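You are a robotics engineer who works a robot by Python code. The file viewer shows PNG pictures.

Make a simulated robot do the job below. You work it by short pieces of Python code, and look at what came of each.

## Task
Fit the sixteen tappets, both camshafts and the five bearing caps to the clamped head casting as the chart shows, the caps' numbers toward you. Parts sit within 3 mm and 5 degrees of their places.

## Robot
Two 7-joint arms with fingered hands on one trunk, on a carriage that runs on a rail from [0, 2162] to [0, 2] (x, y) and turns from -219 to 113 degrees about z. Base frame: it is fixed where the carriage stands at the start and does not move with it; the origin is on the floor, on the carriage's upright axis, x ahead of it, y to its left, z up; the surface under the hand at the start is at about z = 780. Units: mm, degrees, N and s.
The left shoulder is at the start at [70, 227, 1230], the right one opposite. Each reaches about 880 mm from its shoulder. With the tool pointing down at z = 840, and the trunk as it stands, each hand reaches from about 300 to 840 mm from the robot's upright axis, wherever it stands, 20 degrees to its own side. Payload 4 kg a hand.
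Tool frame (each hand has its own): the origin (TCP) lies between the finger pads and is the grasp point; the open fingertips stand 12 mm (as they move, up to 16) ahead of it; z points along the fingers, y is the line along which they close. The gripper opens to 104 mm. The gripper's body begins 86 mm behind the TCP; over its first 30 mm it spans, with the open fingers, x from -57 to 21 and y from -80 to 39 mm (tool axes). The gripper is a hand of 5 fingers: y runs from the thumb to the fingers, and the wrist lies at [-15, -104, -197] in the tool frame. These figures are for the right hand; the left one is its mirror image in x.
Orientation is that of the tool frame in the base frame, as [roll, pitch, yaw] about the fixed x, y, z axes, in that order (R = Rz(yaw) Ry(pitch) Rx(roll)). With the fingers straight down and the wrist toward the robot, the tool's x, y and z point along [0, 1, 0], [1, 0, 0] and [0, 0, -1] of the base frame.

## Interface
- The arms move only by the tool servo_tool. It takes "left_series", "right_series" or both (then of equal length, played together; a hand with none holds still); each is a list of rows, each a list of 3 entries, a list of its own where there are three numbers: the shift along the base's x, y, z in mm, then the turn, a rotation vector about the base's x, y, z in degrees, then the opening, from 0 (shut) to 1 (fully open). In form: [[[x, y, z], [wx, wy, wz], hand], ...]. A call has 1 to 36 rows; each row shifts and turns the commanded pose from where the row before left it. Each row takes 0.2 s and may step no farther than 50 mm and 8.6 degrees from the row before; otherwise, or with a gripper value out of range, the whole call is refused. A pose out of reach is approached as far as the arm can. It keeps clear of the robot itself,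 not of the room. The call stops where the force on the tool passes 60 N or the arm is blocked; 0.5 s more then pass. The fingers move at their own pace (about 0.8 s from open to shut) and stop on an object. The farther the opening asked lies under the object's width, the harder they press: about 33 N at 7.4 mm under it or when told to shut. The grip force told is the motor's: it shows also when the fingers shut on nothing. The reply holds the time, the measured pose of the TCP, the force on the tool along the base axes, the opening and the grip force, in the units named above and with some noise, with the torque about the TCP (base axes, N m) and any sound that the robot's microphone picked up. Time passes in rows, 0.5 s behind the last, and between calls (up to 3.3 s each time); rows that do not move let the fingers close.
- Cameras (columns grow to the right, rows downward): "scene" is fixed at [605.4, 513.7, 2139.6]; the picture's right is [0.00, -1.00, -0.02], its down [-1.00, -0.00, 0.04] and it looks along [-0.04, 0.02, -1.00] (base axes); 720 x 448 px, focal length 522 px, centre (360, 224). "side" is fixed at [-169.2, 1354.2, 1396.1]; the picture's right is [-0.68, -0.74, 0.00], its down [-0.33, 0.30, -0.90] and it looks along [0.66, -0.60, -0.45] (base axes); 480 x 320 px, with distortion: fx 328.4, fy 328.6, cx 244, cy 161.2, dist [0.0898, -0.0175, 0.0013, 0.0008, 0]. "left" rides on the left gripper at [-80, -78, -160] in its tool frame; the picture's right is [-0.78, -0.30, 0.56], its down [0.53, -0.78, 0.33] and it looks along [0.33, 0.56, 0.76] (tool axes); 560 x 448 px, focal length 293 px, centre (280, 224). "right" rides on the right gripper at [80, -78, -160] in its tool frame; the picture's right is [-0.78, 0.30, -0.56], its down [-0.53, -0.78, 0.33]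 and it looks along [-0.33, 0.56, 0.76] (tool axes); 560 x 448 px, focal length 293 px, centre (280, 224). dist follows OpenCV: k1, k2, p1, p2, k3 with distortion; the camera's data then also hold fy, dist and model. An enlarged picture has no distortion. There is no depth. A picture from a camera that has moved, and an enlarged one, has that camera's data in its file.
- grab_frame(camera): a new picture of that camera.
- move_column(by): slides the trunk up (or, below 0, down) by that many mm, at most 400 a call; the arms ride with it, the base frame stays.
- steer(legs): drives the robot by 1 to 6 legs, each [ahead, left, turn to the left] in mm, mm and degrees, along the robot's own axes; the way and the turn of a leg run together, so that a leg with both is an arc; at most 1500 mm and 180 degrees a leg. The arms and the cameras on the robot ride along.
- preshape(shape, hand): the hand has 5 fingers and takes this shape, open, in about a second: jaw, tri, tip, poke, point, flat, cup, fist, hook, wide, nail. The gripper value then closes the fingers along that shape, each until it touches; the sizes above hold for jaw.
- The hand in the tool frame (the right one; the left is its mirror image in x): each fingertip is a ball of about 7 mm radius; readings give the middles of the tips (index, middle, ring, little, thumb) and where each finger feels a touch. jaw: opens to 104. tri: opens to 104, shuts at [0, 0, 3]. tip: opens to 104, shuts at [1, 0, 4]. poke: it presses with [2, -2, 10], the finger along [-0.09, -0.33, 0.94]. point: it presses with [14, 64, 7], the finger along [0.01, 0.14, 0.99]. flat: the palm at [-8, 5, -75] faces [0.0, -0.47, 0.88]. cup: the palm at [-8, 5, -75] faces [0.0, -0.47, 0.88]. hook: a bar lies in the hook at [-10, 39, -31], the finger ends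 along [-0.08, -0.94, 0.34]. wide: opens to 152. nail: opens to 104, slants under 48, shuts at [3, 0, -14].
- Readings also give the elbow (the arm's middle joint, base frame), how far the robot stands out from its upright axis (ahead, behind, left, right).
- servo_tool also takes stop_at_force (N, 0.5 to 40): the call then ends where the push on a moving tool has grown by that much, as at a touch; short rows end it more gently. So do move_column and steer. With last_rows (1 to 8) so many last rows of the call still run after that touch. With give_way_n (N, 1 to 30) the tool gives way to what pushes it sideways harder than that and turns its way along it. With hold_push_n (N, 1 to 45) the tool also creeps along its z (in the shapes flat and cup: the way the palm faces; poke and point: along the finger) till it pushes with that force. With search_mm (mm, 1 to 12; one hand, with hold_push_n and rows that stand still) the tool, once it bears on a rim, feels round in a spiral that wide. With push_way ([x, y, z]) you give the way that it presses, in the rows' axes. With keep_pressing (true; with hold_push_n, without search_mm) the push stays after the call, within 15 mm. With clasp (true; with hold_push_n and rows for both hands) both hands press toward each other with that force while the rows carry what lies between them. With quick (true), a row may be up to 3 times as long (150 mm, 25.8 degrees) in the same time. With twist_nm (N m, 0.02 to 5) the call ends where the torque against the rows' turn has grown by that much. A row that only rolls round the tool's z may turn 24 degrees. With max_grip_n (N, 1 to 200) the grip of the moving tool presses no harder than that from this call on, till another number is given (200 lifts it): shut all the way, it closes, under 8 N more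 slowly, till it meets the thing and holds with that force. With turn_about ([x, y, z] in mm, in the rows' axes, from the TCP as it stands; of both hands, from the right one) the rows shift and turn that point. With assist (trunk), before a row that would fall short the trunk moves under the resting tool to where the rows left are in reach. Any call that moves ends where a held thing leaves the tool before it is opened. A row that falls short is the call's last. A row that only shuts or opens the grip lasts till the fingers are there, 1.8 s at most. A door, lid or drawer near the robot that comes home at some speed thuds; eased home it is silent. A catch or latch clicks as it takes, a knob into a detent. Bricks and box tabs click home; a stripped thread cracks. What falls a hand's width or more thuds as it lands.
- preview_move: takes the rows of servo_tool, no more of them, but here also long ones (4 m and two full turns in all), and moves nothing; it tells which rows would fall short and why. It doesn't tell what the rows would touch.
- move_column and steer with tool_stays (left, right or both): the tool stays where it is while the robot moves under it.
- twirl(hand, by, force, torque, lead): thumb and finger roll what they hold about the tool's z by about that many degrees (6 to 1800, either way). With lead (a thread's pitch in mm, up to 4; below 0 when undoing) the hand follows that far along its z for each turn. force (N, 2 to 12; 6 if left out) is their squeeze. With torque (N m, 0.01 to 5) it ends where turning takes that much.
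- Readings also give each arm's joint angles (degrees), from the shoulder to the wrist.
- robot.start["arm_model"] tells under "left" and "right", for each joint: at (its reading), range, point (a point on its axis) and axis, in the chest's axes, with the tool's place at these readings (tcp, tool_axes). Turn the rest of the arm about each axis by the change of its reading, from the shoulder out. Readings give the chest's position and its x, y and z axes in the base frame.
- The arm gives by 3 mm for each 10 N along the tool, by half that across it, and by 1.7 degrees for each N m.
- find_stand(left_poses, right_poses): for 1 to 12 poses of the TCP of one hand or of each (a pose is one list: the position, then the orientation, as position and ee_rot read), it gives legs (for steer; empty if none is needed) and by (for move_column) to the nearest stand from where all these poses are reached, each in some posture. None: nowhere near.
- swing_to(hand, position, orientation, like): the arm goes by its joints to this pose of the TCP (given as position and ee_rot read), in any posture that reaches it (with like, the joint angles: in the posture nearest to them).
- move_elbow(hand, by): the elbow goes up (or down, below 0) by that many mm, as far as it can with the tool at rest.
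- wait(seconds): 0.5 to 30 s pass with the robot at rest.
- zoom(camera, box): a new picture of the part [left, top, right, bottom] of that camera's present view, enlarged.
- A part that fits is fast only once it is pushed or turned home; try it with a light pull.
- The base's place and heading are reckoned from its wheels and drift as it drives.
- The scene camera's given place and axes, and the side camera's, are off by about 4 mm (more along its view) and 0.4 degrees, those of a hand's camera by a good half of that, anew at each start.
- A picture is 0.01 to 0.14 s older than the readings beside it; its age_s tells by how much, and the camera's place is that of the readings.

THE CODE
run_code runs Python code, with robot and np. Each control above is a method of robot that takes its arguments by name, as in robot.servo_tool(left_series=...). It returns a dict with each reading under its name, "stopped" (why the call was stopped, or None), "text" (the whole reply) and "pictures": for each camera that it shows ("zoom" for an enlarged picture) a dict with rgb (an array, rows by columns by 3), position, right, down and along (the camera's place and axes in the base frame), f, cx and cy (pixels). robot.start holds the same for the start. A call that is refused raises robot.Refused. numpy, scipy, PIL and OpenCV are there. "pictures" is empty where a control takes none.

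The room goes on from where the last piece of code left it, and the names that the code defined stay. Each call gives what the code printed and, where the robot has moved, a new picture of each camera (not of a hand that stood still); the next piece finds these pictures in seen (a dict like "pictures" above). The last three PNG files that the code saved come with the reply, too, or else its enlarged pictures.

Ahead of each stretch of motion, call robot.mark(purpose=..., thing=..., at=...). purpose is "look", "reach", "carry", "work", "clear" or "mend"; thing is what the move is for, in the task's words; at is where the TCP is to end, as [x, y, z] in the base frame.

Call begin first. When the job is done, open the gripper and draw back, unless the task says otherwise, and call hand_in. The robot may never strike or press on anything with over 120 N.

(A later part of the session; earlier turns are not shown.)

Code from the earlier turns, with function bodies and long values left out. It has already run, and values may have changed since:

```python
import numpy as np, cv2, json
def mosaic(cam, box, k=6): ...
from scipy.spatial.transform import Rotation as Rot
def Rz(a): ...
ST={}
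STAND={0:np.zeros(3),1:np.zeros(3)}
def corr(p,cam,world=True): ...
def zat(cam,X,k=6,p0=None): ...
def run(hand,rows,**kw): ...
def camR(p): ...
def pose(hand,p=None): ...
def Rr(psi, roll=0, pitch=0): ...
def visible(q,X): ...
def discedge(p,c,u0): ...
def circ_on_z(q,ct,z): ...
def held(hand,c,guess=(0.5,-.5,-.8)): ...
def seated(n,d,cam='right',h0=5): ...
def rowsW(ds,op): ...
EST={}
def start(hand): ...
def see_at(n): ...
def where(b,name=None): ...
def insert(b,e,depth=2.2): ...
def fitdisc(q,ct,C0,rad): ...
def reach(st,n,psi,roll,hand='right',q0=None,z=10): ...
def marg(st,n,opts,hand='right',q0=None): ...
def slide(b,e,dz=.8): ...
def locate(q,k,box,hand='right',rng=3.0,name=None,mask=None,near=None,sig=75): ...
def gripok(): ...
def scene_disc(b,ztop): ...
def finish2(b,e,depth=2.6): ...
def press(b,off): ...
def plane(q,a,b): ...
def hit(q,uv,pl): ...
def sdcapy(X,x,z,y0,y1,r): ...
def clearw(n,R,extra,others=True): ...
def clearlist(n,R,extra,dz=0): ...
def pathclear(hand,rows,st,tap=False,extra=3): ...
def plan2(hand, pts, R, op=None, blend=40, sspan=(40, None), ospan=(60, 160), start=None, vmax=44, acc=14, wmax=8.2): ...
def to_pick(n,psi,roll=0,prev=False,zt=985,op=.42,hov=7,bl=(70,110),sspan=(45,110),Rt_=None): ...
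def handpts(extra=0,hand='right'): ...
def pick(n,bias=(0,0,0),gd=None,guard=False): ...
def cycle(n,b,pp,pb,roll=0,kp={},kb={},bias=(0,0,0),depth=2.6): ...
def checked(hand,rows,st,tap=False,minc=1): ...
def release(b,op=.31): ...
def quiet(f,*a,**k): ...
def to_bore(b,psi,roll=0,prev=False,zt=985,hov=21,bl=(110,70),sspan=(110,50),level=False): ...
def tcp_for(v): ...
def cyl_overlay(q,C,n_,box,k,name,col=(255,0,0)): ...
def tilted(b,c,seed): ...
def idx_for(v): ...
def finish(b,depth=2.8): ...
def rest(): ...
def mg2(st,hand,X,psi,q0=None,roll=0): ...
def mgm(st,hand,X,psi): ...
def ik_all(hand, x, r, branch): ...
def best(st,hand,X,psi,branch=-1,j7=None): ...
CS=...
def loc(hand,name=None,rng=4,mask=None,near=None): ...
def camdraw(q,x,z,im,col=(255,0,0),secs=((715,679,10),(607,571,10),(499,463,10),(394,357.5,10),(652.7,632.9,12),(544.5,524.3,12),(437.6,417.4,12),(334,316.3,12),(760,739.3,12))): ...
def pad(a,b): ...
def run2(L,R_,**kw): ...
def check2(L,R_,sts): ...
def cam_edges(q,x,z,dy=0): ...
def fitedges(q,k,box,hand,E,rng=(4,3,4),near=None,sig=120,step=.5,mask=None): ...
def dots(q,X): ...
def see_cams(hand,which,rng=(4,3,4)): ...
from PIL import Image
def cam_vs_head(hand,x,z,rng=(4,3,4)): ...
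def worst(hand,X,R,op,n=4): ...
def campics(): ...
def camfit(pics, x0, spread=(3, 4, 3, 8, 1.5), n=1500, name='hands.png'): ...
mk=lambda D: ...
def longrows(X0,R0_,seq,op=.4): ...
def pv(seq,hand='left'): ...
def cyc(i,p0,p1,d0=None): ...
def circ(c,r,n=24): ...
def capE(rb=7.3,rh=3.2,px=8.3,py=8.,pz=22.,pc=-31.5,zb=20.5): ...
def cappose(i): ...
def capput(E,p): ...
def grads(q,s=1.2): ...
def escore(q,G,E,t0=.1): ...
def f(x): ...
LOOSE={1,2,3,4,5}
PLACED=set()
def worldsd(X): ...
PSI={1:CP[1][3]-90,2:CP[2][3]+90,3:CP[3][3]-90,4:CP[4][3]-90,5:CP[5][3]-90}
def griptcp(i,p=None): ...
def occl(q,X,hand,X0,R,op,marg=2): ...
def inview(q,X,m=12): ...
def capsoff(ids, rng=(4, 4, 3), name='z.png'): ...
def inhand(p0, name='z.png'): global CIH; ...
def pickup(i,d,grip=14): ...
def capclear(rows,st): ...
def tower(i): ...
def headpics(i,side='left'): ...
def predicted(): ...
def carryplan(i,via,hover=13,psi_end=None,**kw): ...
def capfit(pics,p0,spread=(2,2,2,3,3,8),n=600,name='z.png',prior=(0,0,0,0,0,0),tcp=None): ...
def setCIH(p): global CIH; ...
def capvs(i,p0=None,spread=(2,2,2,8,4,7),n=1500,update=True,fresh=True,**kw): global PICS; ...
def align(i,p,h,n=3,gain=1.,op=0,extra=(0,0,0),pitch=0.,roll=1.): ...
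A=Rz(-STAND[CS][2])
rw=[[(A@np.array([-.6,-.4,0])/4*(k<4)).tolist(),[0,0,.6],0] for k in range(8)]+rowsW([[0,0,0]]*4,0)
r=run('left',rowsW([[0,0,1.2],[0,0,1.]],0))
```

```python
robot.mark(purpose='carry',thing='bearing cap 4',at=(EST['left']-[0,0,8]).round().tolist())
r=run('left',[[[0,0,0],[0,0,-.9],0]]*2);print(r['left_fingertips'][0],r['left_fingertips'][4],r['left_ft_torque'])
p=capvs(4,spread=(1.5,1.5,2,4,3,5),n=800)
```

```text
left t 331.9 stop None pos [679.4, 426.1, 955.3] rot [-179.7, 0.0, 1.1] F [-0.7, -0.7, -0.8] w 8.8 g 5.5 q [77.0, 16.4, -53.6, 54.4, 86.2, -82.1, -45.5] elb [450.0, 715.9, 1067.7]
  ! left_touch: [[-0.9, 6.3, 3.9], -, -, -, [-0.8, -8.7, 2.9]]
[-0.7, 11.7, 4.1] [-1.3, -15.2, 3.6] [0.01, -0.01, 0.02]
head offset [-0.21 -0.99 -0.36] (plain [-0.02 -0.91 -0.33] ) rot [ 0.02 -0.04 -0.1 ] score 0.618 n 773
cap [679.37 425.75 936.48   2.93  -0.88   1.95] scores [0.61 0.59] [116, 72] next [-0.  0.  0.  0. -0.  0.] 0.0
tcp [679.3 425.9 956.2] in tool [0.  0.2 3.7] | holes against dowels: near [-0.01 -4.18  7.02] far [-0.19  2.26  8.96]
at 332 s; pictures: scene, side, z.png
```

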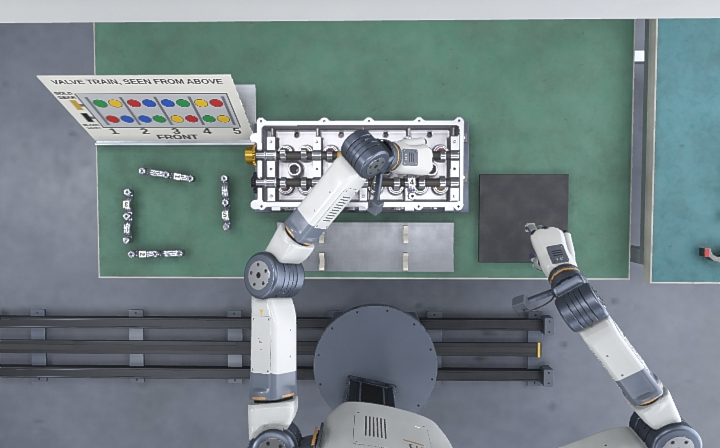

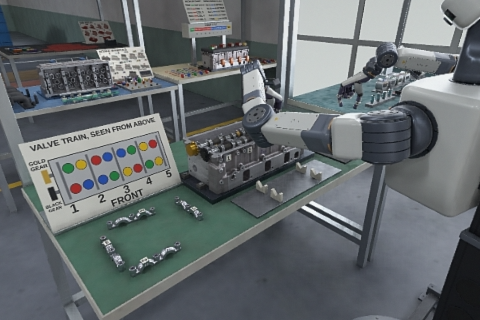

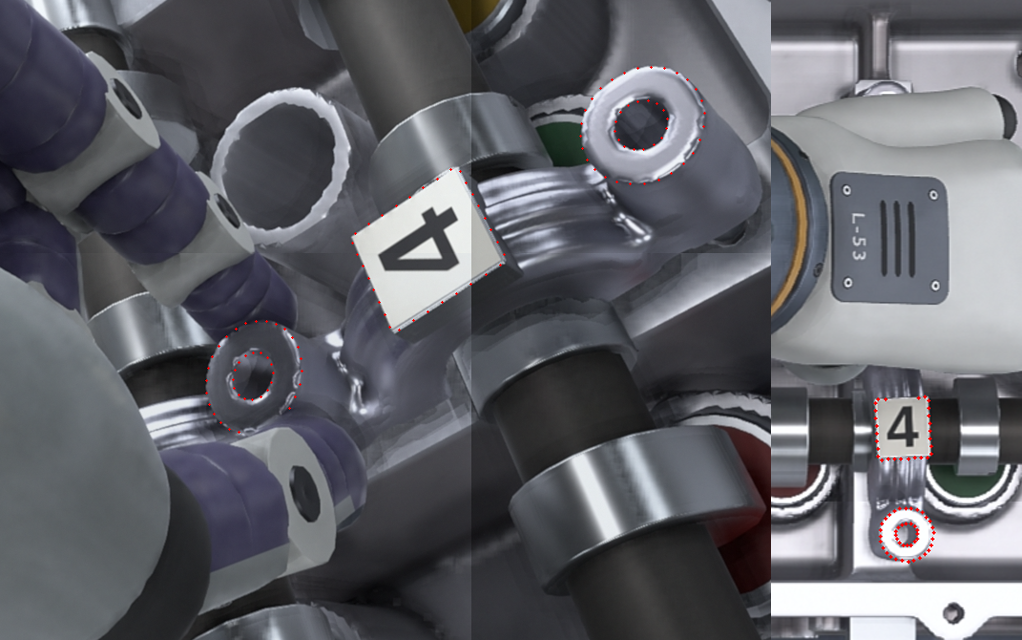

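```python
robot.mark(purpose='work',thing='bearing cap 4',at=(EST['left']-[0,0,8]).round().tolist())
rw=[[(A@np.array([0,.45,0])).tolist(),[0,0,-1.3],0],[(A@np.array([0,.45,0])).tolist(),[0,0,-1.3],0]]+rowsW([[0,0,-1.2]]*8,0)
r=run('left',rw,stop_at_force=2.5);print(r['left_fingertips'][0],r['left_fingertips'][4],r['left_ft_torque'])
p=capvs(4,spread=(1.5,1.5,3,5,4,5),n=1200)
```

```text
left t 334.8 stop stopped in row 10 (left hand): the force on the tool changed by as much as was asked; the commanded pose now lies on the row's line, as far along as the tool got pos [678.8, 427.0, 948.2] rot [-179.6, 0.2, -1.3] F [0.7, -0.4, 1.8] w 10.2 g 6.1 q [76.7, 15.7, -53.3, 52.6, 86.7, -82.9, -49.0] elb [447.5, 714.3, 1065.9]
  ! left_touch: [[-1.3, 6.1, 3.9], -, -, -, [-0.4, -9.8, 3.6]]
[-0.7, 10.9, 5.2] [0.5, -14.5, 2.6] [-0.03, -0.02, 0.0]
head offset [ 0.14 -0.74  0.96] (plain [ 0.18 -0.72  1.03] ) rot [ 0.01 -0.04 -0.11] score 0.604 n 755
cap [679.43 427.32 929.17   0.1   -0.42   1.54] scores [0.57 0.59] [115, 76] next [ 0. -0. -0. -0.  0. -0.] 0.0
tcp [679.4 427.  948.3] in tool [ 0.  -0.3  3.1] | holes against dowels: near [-0.14  0.36  0.21] far [-0.14  0.59  1.14]
at 335 s; pictures: scene, left, side, z.png
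```

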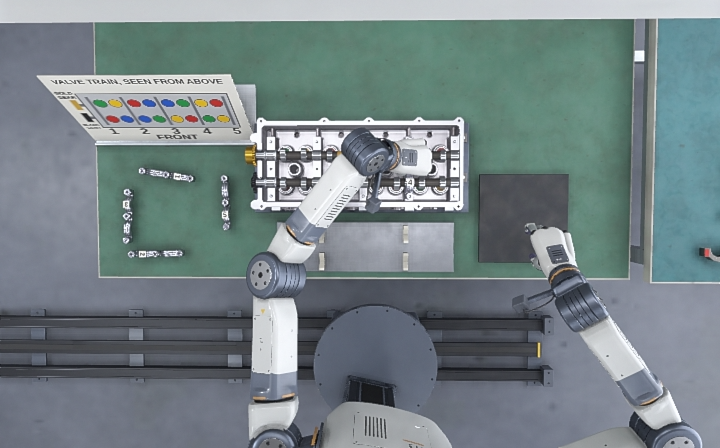

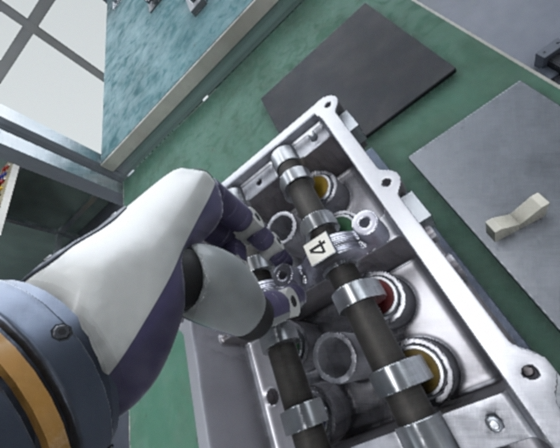

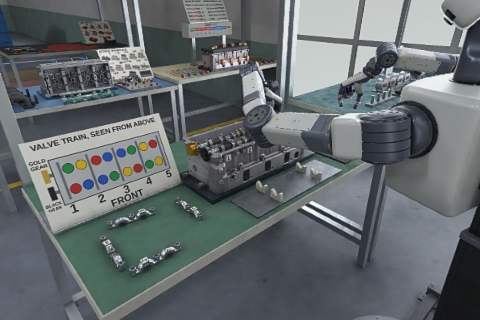

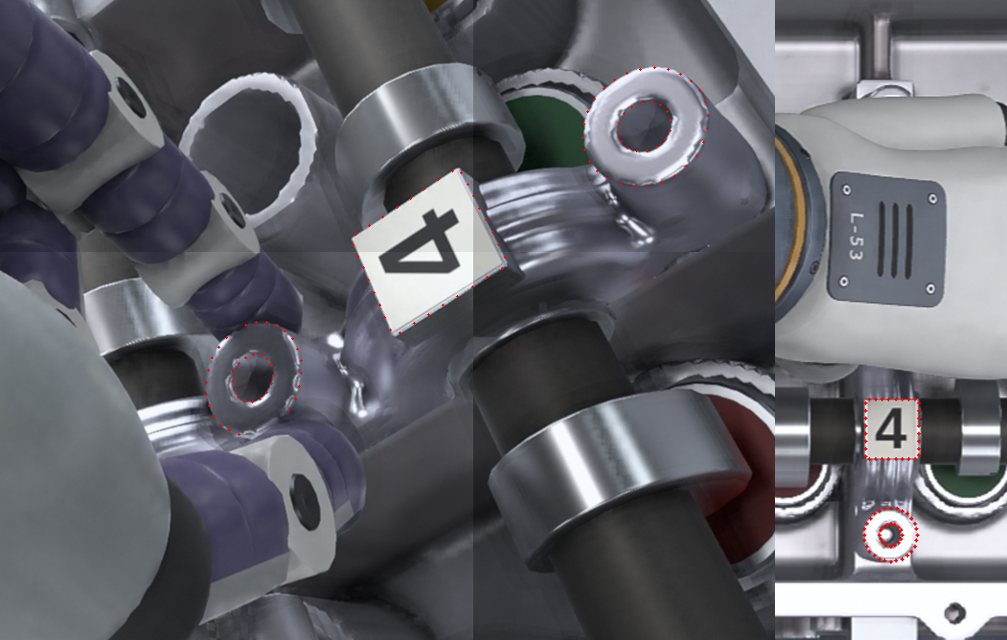

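```python
robot.mark(purpose='work',thing='bearing cap 4',at=EST['left'].round().tolist())
z0=ST['left_position'][2];r=run('left',rowsW([[0,0,0]]*4,0),hold_push_n=4);print('sank',round(z0-r['left_position'][2],1))
def goto_cap(i,via,psi=None,dpsi=None,first=(),**kw):
    X,R=EST['left'],pose('left')[1];G=griptcp(i);rows=plan2('left',list(via)+[G+[0,0,100],G+[0,0,22]],Rr(PSI[i]),.34,start=(X,R),**kw);return rows,G,(X,R)
def letgo(i,up=(0,.5,2,5,8,8)):
    robot.mark(purpose='clear',thing='bearing cap %d'%i,at=(EST['left']+[0,0,sum(up)]).round().tolist())
    r=run('left',rowsW([[0,0,u] for u in up],.22));EST['left']=EST['left']+[0,0,sum(up)];PLACED.add(i)
    return capvs(i,p0=np.r_[tower(i)+[0,0,.5],0,0,0],spread=(1,1,2,2,2,3),n=500,update=False)
p=letgo(4)
```

```text
left t 335.7 stop None pos [679.7, 427.8, 947.9] rot [-179.7, 0.2, -1.2] F [0.6, 0.7, 3.2] w 10.2 g 6.3 q [76.6, 15.7, -53.3, 52.6, 86.7, -82.8, -49.1] elb [448.0, 713.0, 1064.0]
  ! left_touch: [[-2.4, 6.6, 3.8], -, -, -, [0.0, -9.9, 2.9]]
sank 0.3
left t 338.0 stop None pos [678.6, 426.6, 970.5] rot [-179.6, 0.1, -1.2] F [0.8, 0.5, -0.2] w 20.4 g 0.0 q [78.5, 15.6, -52.6, 52.5, 87.0, -84.7, -48.1] elb [449.8, 712.4, 1075.9]
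head offset [ 1.03 -0.32 -0.1 ] (plain [ 1.19 -0.32 -0.2 ] ) rot [ 0.04 -0.05 -0.1 ] score 0.613 n 833
cap [678.98 428.16 929.61  -0.24   0.26  -0.52] scores [0.56 0.62] [102, 73] next [-0. -0. -0. -0.  0. -0.] 0.0
tcp [678.6 428.  969.9] in tool [ 0.  -0.3  3.1] | holes against dowels: near [-0.78  1.01  1.4 ] far [-0.78  0.48  0.83]
at 338 s; pictures: scene, left, side, z.png
```

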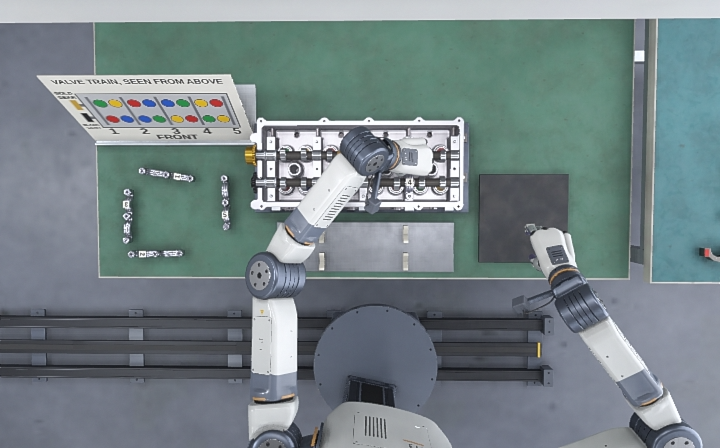

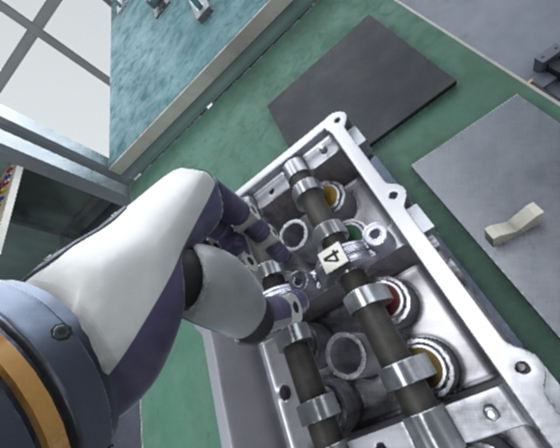

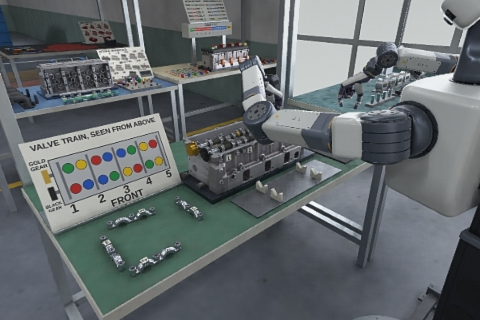

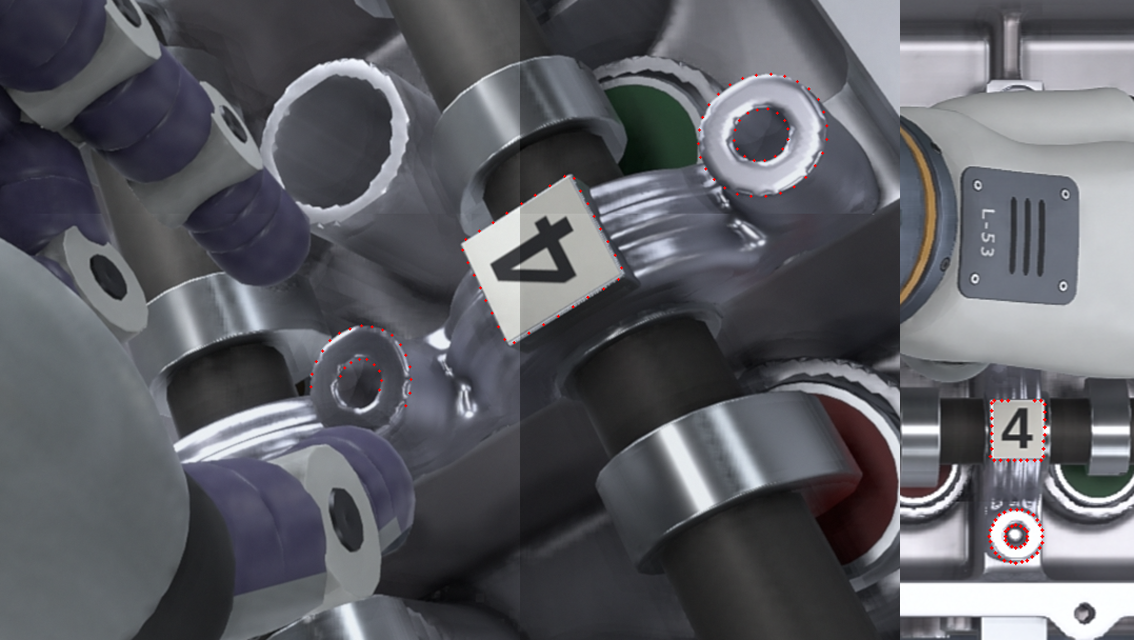

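```python
X=EST['left'];rows,G,st_=goto_cap(5,[[X[0]-3,X[1]+15,1000],[612,880,1000]],blend=55,sspan=(30,30),ospan=(40,160))
def approach(i,rows,G,st_):
    if not checked('left',rows,st_): return False
    robot.mark(purpose='reach',thing='bearing cap %d'%i,at=G.round().tolist())
    r=run('left',rows);q=capsoff(LOOSE);print('to grip',(G-EST['left']).round(1),Rot.from_matrix(Rr(PSI[i])@pose('left')[1].T).as_rotvec(degrees=True).round(2));return True
approach(5,rows,G,st_)
a=zat('scene',np.array([680,375,940.]),6);b=zat('right',np.array([680,370,940.]),4)
Image.fromarray(np.hstack([a['rgb'],b['rgb']])).save('t5.png')
```

```text
rows 18 clear [9, 16, 29, 43, 42, 42, 41, 42, 42, 36, 38, 38, 50, 52, 51, 39, 20, 14]
left t 342.1 stop None pos [602.3, 892.7, 823.0] rot [-179.7, -0.1, 1.5] F [0.5, 0.1, -0.3] w 30.6 g 0.1 q [44.6, 65.2, -38.3, 61.7, 107.2, -88.3, -89.0] elb [293.3, 976.1, 1027.3]
caps offset [ 0.57 -0.22  0.87] score 0.76 120 tcp [602.3 892.5 822.3]
to grip [ -0.1   0.7 -22.1] [-0.22  0.19  0.17]
at 342 s; pictures: scene, left, side, z.png, t5.png
```

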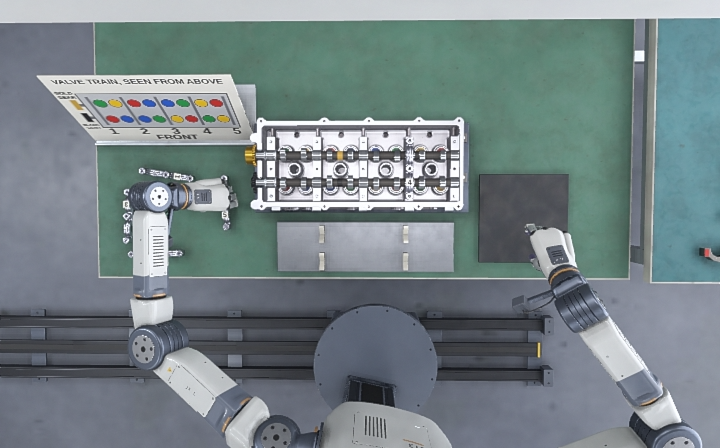

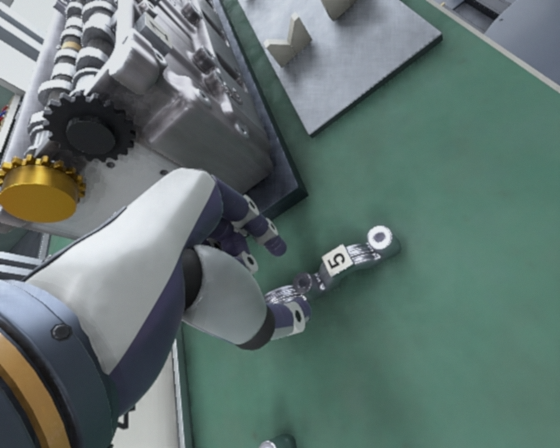

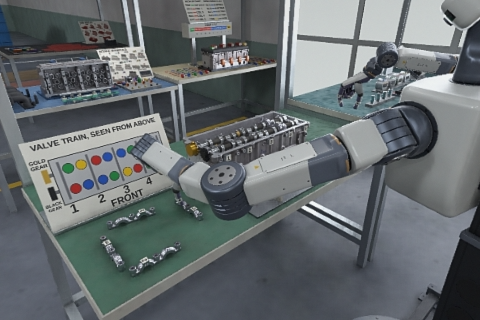

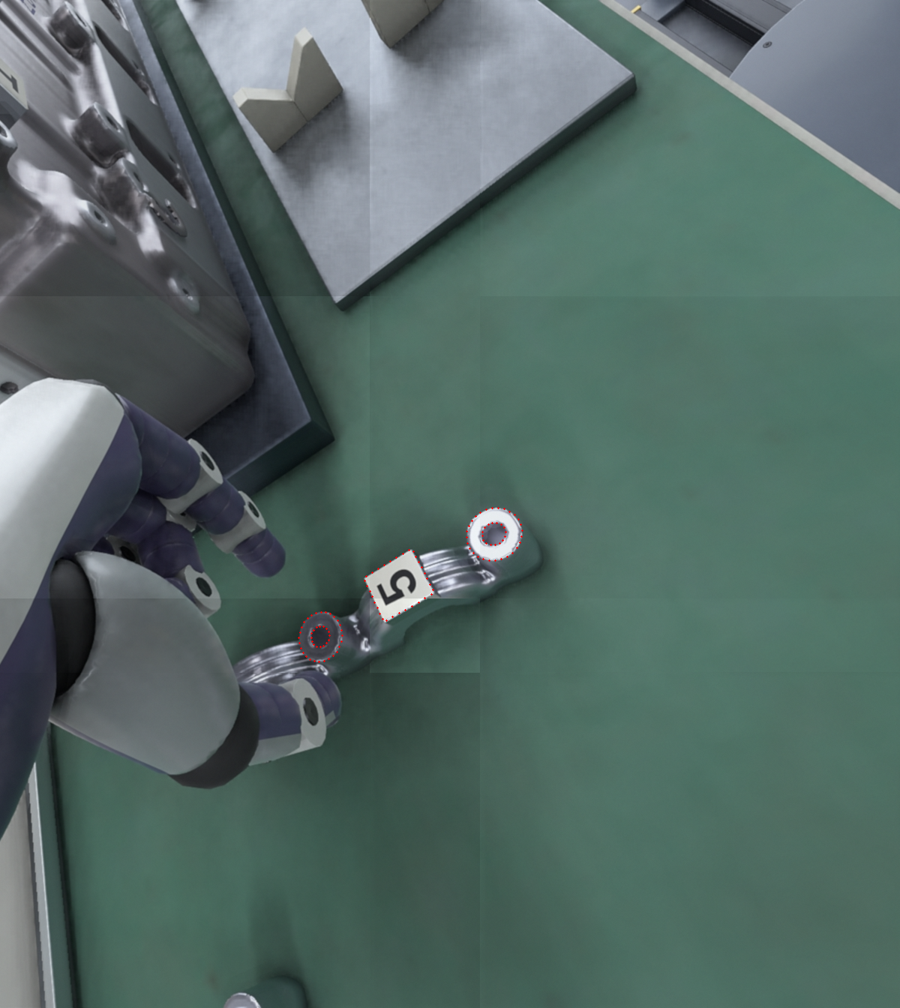

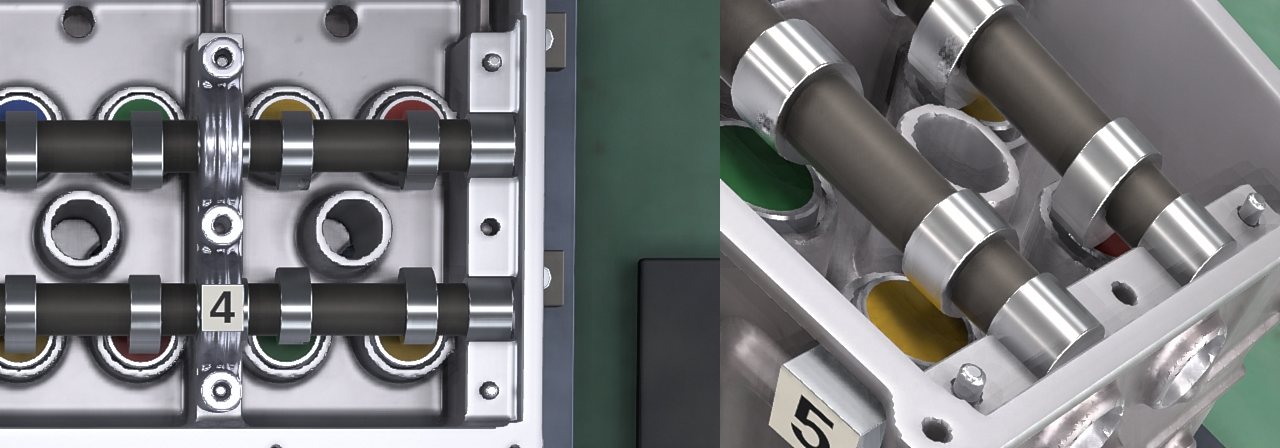

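```python
def descend(i):
    G=griptcp(i);d=G-EST['left'];rw=[rowsW([d*f],o)[0] for f,o in zip((.25,.35,.28,.12),(.34,.3,.3,.3))]
    robot.mark(purpose='reach',thing='bearing cap %d'%i,at=G.round().tolist())
    r=run('left',rw,stop_at_force=6);q=capsoff(LOOSE,rng=(3,3,3));d=G-EST['left'];print('to grip',d.round(1));return d,r
d,r=descend(5)
if r['stopped'] is None and np.abs(d).max()<2.5: p=pickup(5,d*.7,grip=6)
```

```text
left t 343.4 stop None pos [602.1, 891.8, 800.4] rot [-179.7, -0.1, 1.5] F [0.3, 0.0, -0.9] w 28.9 g 0.2 q [43.0, 63.8, -38.4, 59.9, 106.7, -86.8, -91.0] elb [295.1, 975.9, 1020.3]
caps offset [ 0.65 -1.62 -1.03] score 0.8 120 tcp [602.5 892.5 800.4]
to grip [-0.4  0.7 -0.2]
left t 345.2 stop None pos [603.3, 892.5, 801.5] rot [-179.7, -0.3, 1.7] F [0.1, 1.6, 0.6] w 15.4 g 6.0 q [43.1, 63.9, -38.3, 59.8, 106.7, -86.9, -91.1] elb [295.1, 975.9, 1020.3]
  ! left_touch: [[-1.1, 7.0, 3.2], -, -, -, [-0.2, -9.1, 3.3]]
[-1.3, 11.7, 3.4] [-0.1, -15.1, 1.3] True
left t 346.3 stop None pos [603.1, 893.3, 821.5] rot [-179.7, -0.3, 1.6] F [0.3, 0.1, -0.7] w 16.3 g 5.9 q [44.3, 65.0, -37.7, 61.6, 106.8, -88.5, -89.0] elb [291.0, 977.5, 1030.0]
  ! left_touch: [[-0.3, 7.8, 3.6], -, -, -, [-0.1, -7.9, 3.8]]
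cap [601.38 892.19 800.61   1.84  -1.95   1.36] scores [0.52] [113] next [-0. -0. -0. -0.  0. -0.] 0.0
in tool [-0.92  0.77  5.68]
at 346 s; pictures: scene, left, side, z.png
```

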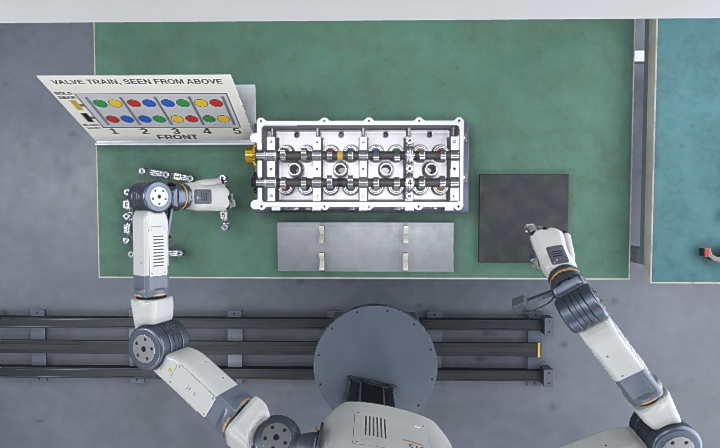

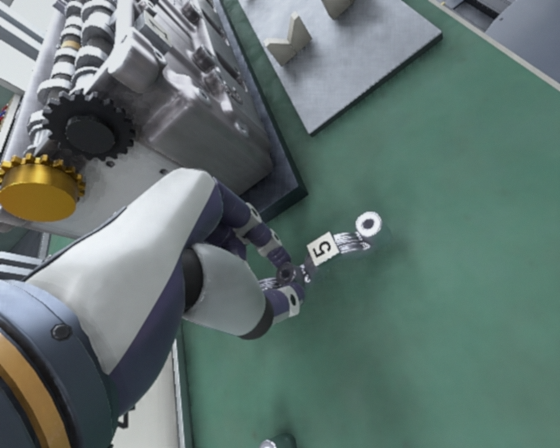

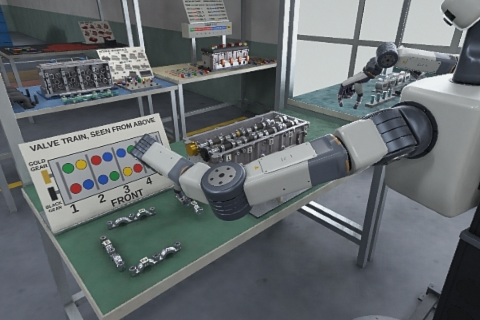

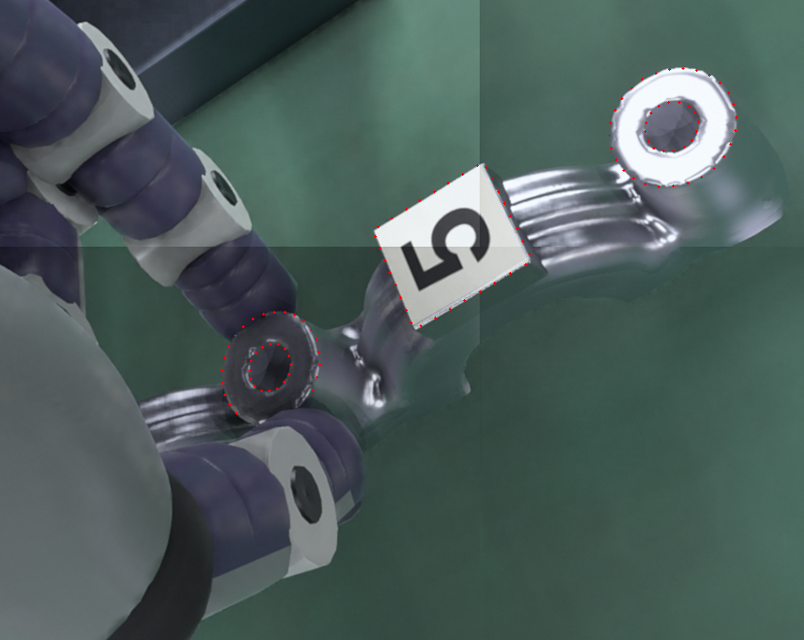

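```python
def carryplan(i,via,hover=13,extra=(0,0,0),Rt=None,**kw):
    X,R=EST['left'],pose('left')[1];Rt=CIH[1].T if Rt is None else Rt;T=tower(i)+[0,0,16+hover]+extra-Rt@CIH[0]
    rows=plan2('left',list(via)+[T+[0,0,42],T],Rt,0,start=(X,R),**kw);print(len(rows),'cap clear',capclear(rows,(X,R)));return rows,T,(X,R)
def rightpic(i):
    X0=pose('right')[0];bx_=np.array([60,0,300,150]);q=corr(mosaic('right',bx_,5),'right');d=locate(q,5,bx_,'right',rng=4,near=tower(i),mask=[[0,440],[5,440],[5,447]]);q['position']=q['position']-d;return q
QR5=rightpic(5)
def capvs(i,p0=None,spread=(2,2,2,8,4,7),n=1500,update=True,fresh=True,**kw):
    global PICS
    if fresh: PICS=headpics(i)+((rightpic(i),) if i==5 else ())
    q,q2,qs=PICS[:3];p=capfit([(q2,1),(qs,.7)]+[(x,.7) for x in PICS[3:]],predicted() if p0 is None else p0,spread=spread,n=n,**kw);T=tower(i)
    if update: setCIH(p)
    H=capput(np.array([[-63,0,0,1,0,0],[63,0,0,1,0,0.]]),p)[:,:3];print('tcp',EST['left'].round(1),'in tool',CIH[0].round(1),'| holes against dowels: near',(H[0]-T-[-63,0,0]).round(2),'far',(H[1]-T-[63,0,0]).round(2));return p
setCIH(p*[1,1,1,1,.4,.5])
X=EST['left'];rows,T,st_=carryplan(5,[[X[0]+2,X[1]+2,940],[625,850,1015]],hover=16,extra=(0,3,0),blend=60,sspan=(30,40),vmax=44,acc=11)
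if checked('left',rows,st_):
    robot.mark(purpose='carry',thing='bearing cap 5',at=(T-[0,3,14]).round().tolist())
    r=run('left',rows);EST['left']=T.copy();print(r['left_fingertips'][0],r['left_fingertips'][4]);p=capvs(5)
```

```text
head offset [-0.47 -0.03  0.66] (plain [-0.55 -0.08  0.75] ) rot [ 0.03 -0.03 -0.02] score 0.667 n 473
21 cap clear [21, 31, 51, 82, 78, 61, 42, 35, 40, 43, 42, 42, 41, 41, 40, 34, 34, 35, 27, 11, 3]
rows 21 clear [33, 43, 59, 61, 60, 60, 52, 48, 50, 55, 54, 53, 53, 53, 53, 46, 45, 50, 41, 23, 16]
left t 351.0 stop None pos [682.0, 324.1, 964.5] rot [179.4, 0.7, -0.5] F [0.7, -0.1, -1.6] w 16.3 g 5.7 q [83.8, -1.6, -52.1, 30.4, 83.3, -79.7, -52.1] elb [438.1, 612.8, 1103.4]
  ! left_touch: [[-1.4, 7.9, 3.2], -, -, -, [-0.4, -8.4, 3.0]]
[-1.3, 11.7, 3.4] [0.2, -14.4, 3.0]
head offset [ 0.57 -0.6  -1.02] (plain [ 0.64 -0.59 -1.09] ) rot [ 0.01 -0.03 -0.02] score 0.555 n 547
head offset [-0.93 -0.31  1.03] (plain [-0.95 -0.31  1.09] ) rot [ 0.04 -0.01 -0.02] score 0.517 n 472
cap [680.22 325.5  943.1   -0.44  -1.39   1.6 ] scores [0.42 0.5  0.5 ] [110, 76, 113] next [-0. -0. -0. -0. -0. -0.] 0.0
tcp [681.  325.8 965.5] in tool [-0.6  0.3  6.4] | holes against dowels: near [ 1.1   2.94 13.08] far [ 1.06  1.98 16.14]
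at 351 s; pictures: scene, left, side, z.png
```

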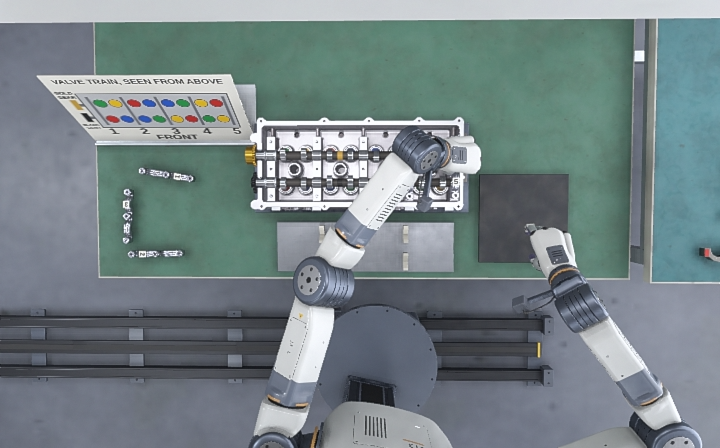

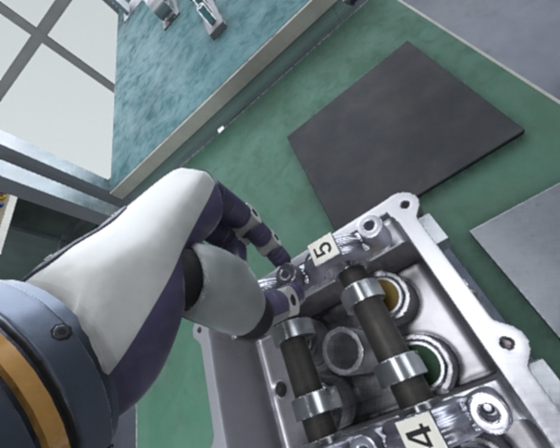

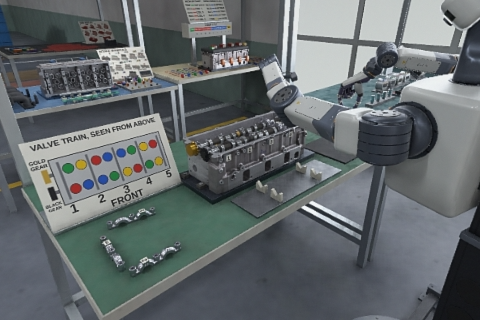

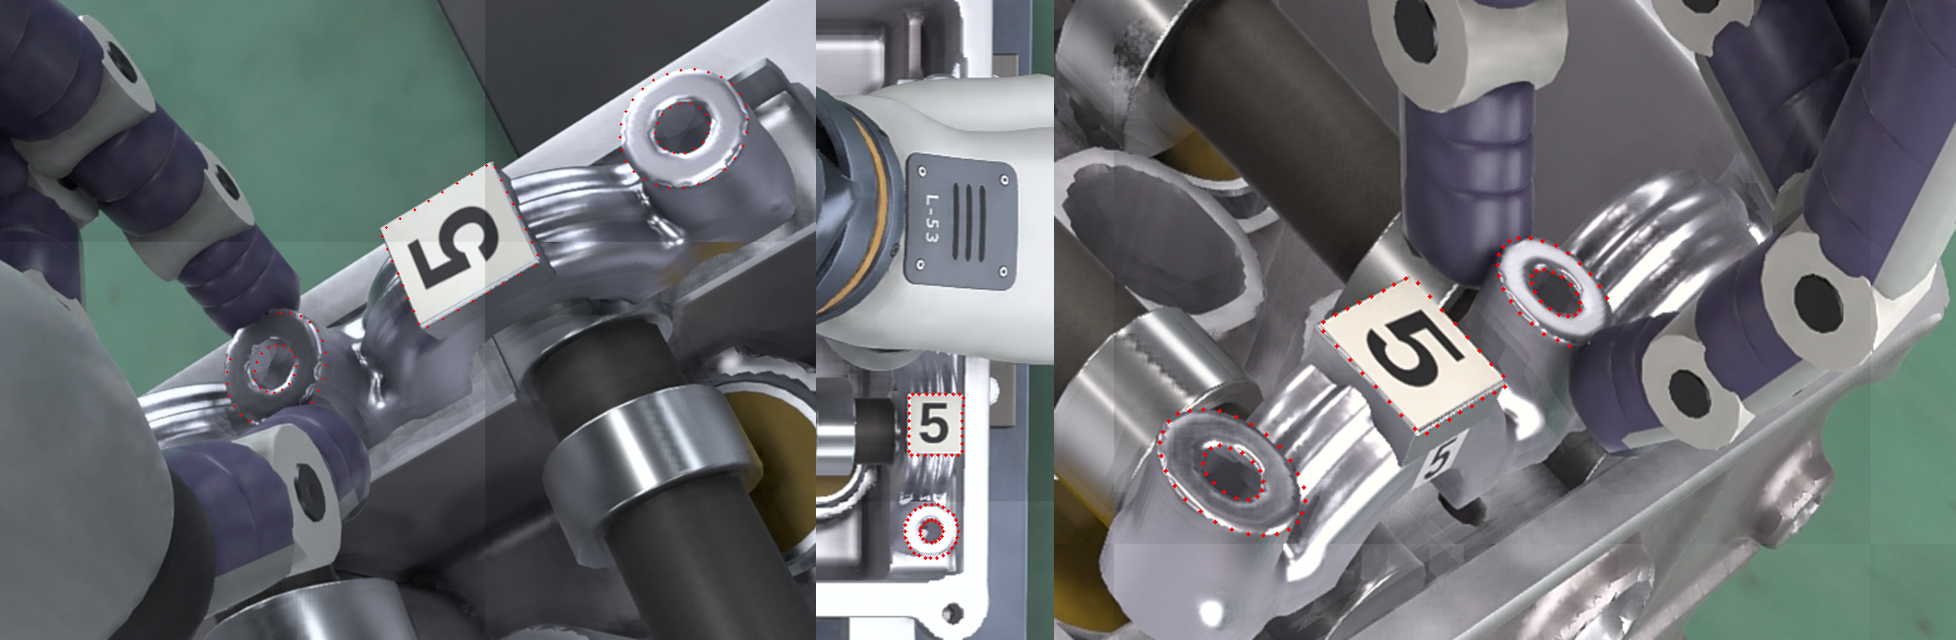

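```python
robot.mark(purpose='carry',thing='bearing cap 5',at=(EST['left']-[1,2,12]).round().tolist())
rw,d=align(5,p,9.8,n=3,pitch=-.6,roll=.6,extra=(0,.5,0))
for k,(fy,fz) in enumerate(((0,.45),(.3,.45),(.7,.1))): rw[k][0]=(A@(d*[1/3,fy,fz])).tolist()
r=run('left',rw,stop_at_force=3);print(r['left_fingertips'][0],r['left_fingertips'][4]);p=capvs(5,spread=(1.5,1.5,2,5,3,4),n=900)
```

```text
move [-0.77 -1.58 -4.82] turn [-0.96  0.8   0.42]
left t 352.0 stop None pos [681.8, 324.7, 960.9] rot [178.3, 1.3, 0.1] F [-0.3, -0.3, -1.0] w 16.3 g 6.0 q [82.9, -1.3, -51.5, 30.8, 83.6, -79.0, -51.8] elb [440.0, 614.1, 1100.7]
  ! left_touch: [[-1.2, 8.1, 3.1], -, -, -, [-1.0, -8.0, 3.0]]
[-1.3, 11.7, 3.4] [0.2, -14.4, 3.0]
head offset [ 0.61 -0.76 -0.79] (plain [ 0.65 -0.7  -0.78] ) rot [-0.02 -0.03 -0.05] score 0.564 n 518
head offset [-1.13 -0.22  1.12] (plain [-0.93 -0.22  0.98] ) rot [-0.03 -0.05 -0.05] score 0.494 n 472
cap [680.05 323.88 938.19  -0.09  -1.2   -0.16] scores [0.45 0.45 0.52] [110, 76, 110] next [-0.   0.  -0.   0.   0.   0.1] 0.001
tcp [680.8 324.8 960.5] in tool [-0.6  0.8  6.3] | holes against dowels: near [0.87 0.45 8.37] far [ 0.84  0.25 11.01]
at 352 s; pictures: scene, left, side, z.png
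```

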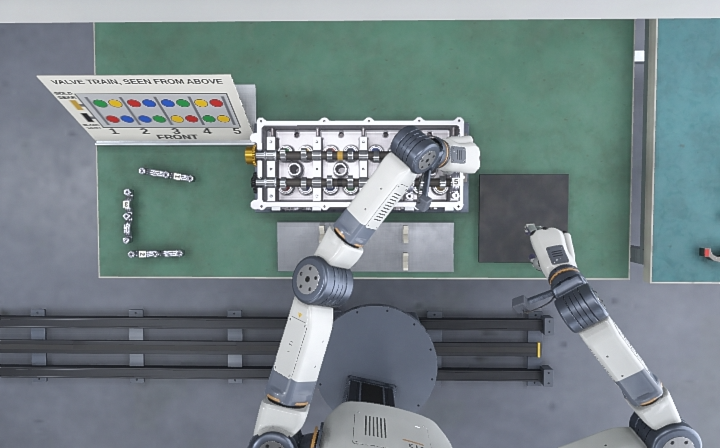

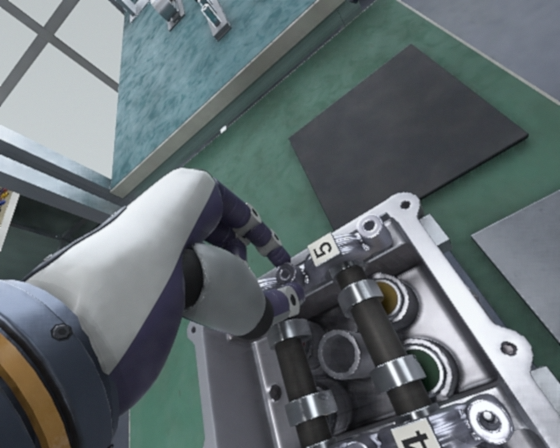

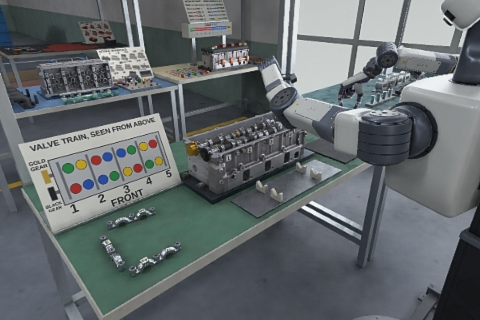

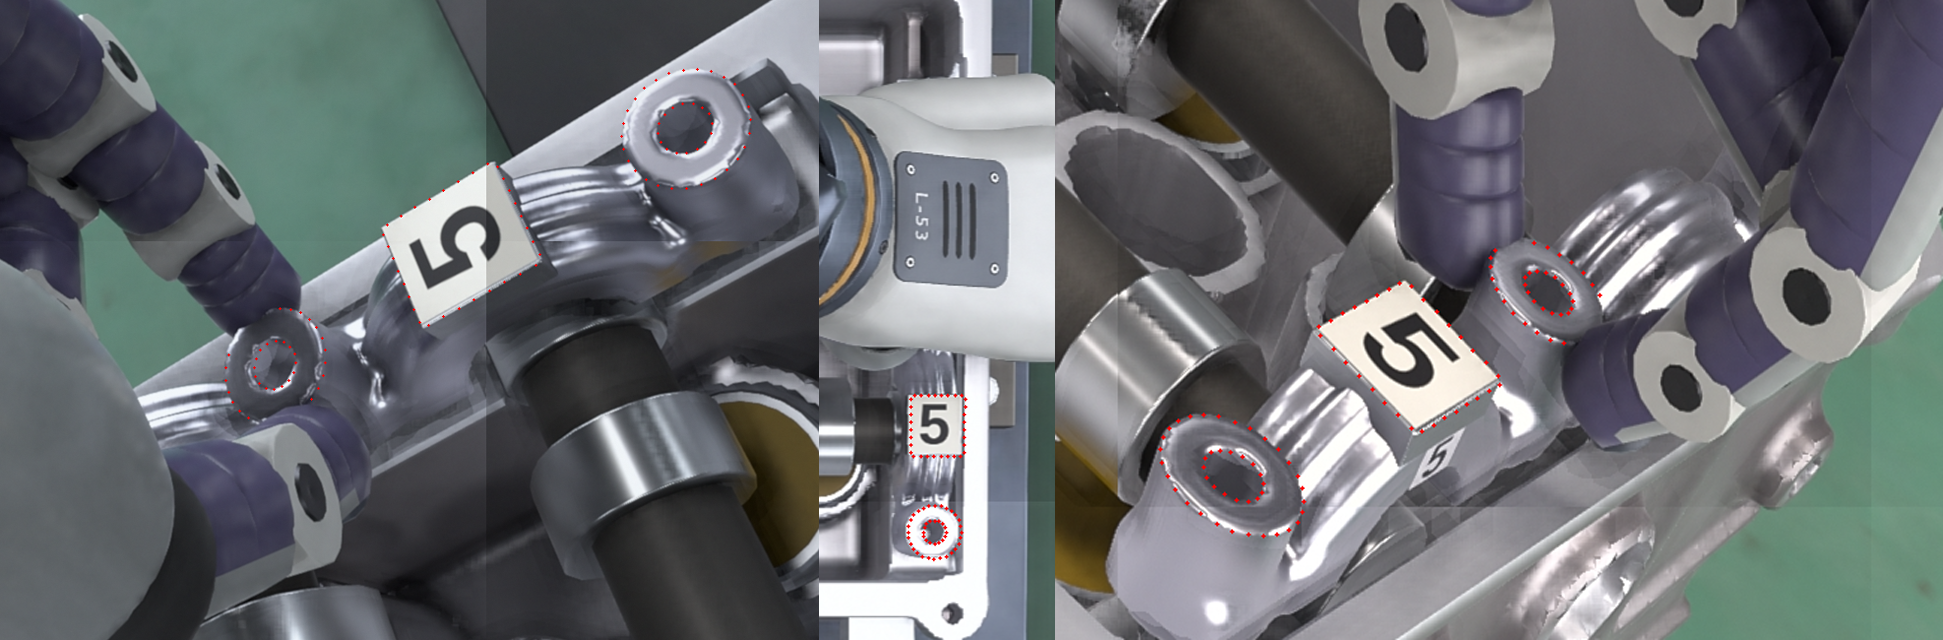

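```python
robot.mark(purpose='carry',thing='bearing cap 5',at=(EST['left']-[1,0,9]).round().tolist())
rw=[[(A@np.array([-.7,-.1,-.3])).tolist(),(A@np.array([0,.5,0])).tolist(),0]]+rowsW([[0,0,-1.3]]*8,0)
r=run('left',rw,stop_at_force=2.5);print(r['left_fingertips'][0],r['left_fingertips'][4],r['left_ft_torque'])
p=capvs(5,spread=(1.5,1.5,3,4,4,4),n=1000)
```

```text
left t 354.0 stop stopped in row 8 (left hand): the force on the tool changed by as much as was asked; the commanded pose now lies on the row's line, as far along as the tool got pos [679.8, 324.5, 954.5] rot [178.4, 1.8, 0.0] F [2.3, -0.3, 0.1] w 16.4 g 6.2 q [82.2, -1.2, -51.3, 31.1, 83.5, -78.9, -51.7] elb [440.3, 614.9, 1095.5]
  ! left_touch: [[-1.3, 7.8, 3.7], -, -, -, [1.2, -7.5, 2.2]]
[-1.4, 12.4, 3.5] [0.8, -13.6, 1.6] [0.01, 0.0, 0.02]
head offset [ 1.37 -0.68  0.63] (plain [ 1.34 -0.71  0.62] ) rot [-0.02  0.01  0.03] score 0.564 n 496
head offset [-0.5   0.05  0.83] (plain [-0.4   0.1   0.51] ) rot [-0.05 -0.1   0.04] score 0.453 n 472
cap [679.43 324.18 932.59  -1.31   3.11   0.38] scores [0.42 0.64 0.48] [110, 76, 109] next [ 0. -0. -0. -0.  0.  0.] 0.0
tcp [679.5 325.  953.9] in tool [0.2 0.6 5.3] | holes against dowels: near [-0.85  2.26  7.53] far [-1.07 -0.61  0.7 ]
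at 354 s; pictures: scene, left, side
```

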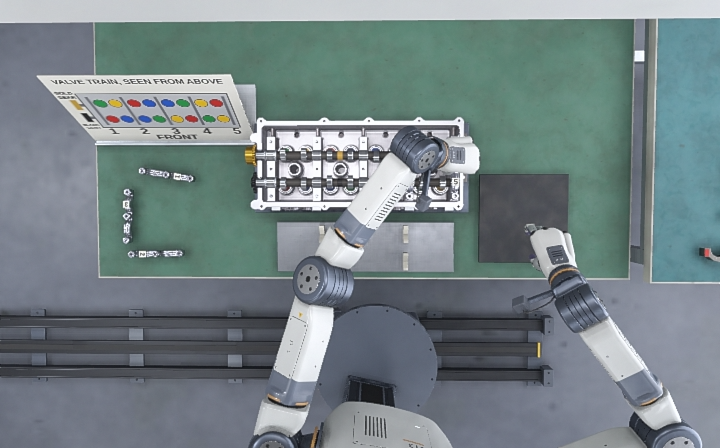

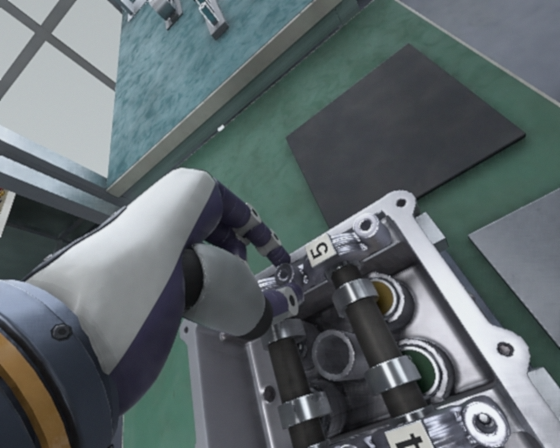

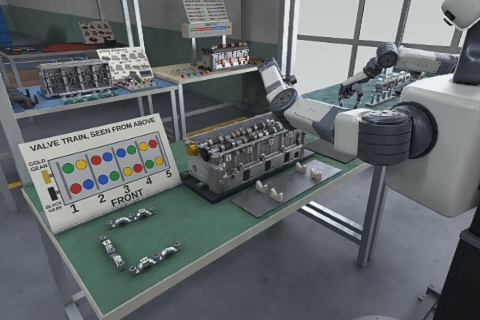

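```python
robot.mark(purpose='work',thing='bearing cap 5',at=(EST['left']+[.5,-1.3,-2]).round().tolist())
r=run('left',rowsW([[.5,-.7,-.1],[.1,-.7,-.3],[0,0,-.5],[0,0,-.6],[0,0,-.5]],0),stop_at_force=3.5);print(r['left_fingertips'][0],r['left_fingertips'][4],r['left_ft_torque'])
p=capvs(5,spread=(1.5,1.5,2,3,4,4),n=1000,name='z5.png')
```

```text
left t 355.4 stop None pos [680.6, 323.4, 952.9] rot [178.4, 1.8, 0.0] F [0.0, -0.2, 0.3] w 16.4 g 5.7 q [83.2, -1.1, -55.3, 29.9, 87.5, -77.6, -52.3] elb [438.6, 612.7, 1097.9]
  ! left_touch: [[-1.2, 7.9, 4.7], -, -, -, [0.0, -8.3, 3.1]]
[-1.4, 12.4, 3.5] [-0.7, -14.4, 2.6] [0.02, 0.01, -0.02]
head offset [ 0.65 -0.45  0.18] (plain [ 0.59 -0.49  0.24] ) rot [-0.06  0.    0.06] score 0.576 n 487
head offset [ 0.21 -0.8   1.96] (plain [ 0.25 -0.79  1.86] ) rot [-0.05  0.01 -0.01] score 0.517 n 471
cap [679.59 322.76 930.58  -0.58   0.04  -0.8 ] scores [0.44 0.53 0.58] [112, 76, 113] next [-0.  0. -0.  0.  0. -0.] 0.0
tcp [680.2 323.7 951.9] in tool [-0.4  0.8  5.4] | holes against dowels: near [ 0.05 -0.31  2.12] far [ 0.05 -1.59  2.04]
at 355 s; pictures: scene, side, z5.png
```

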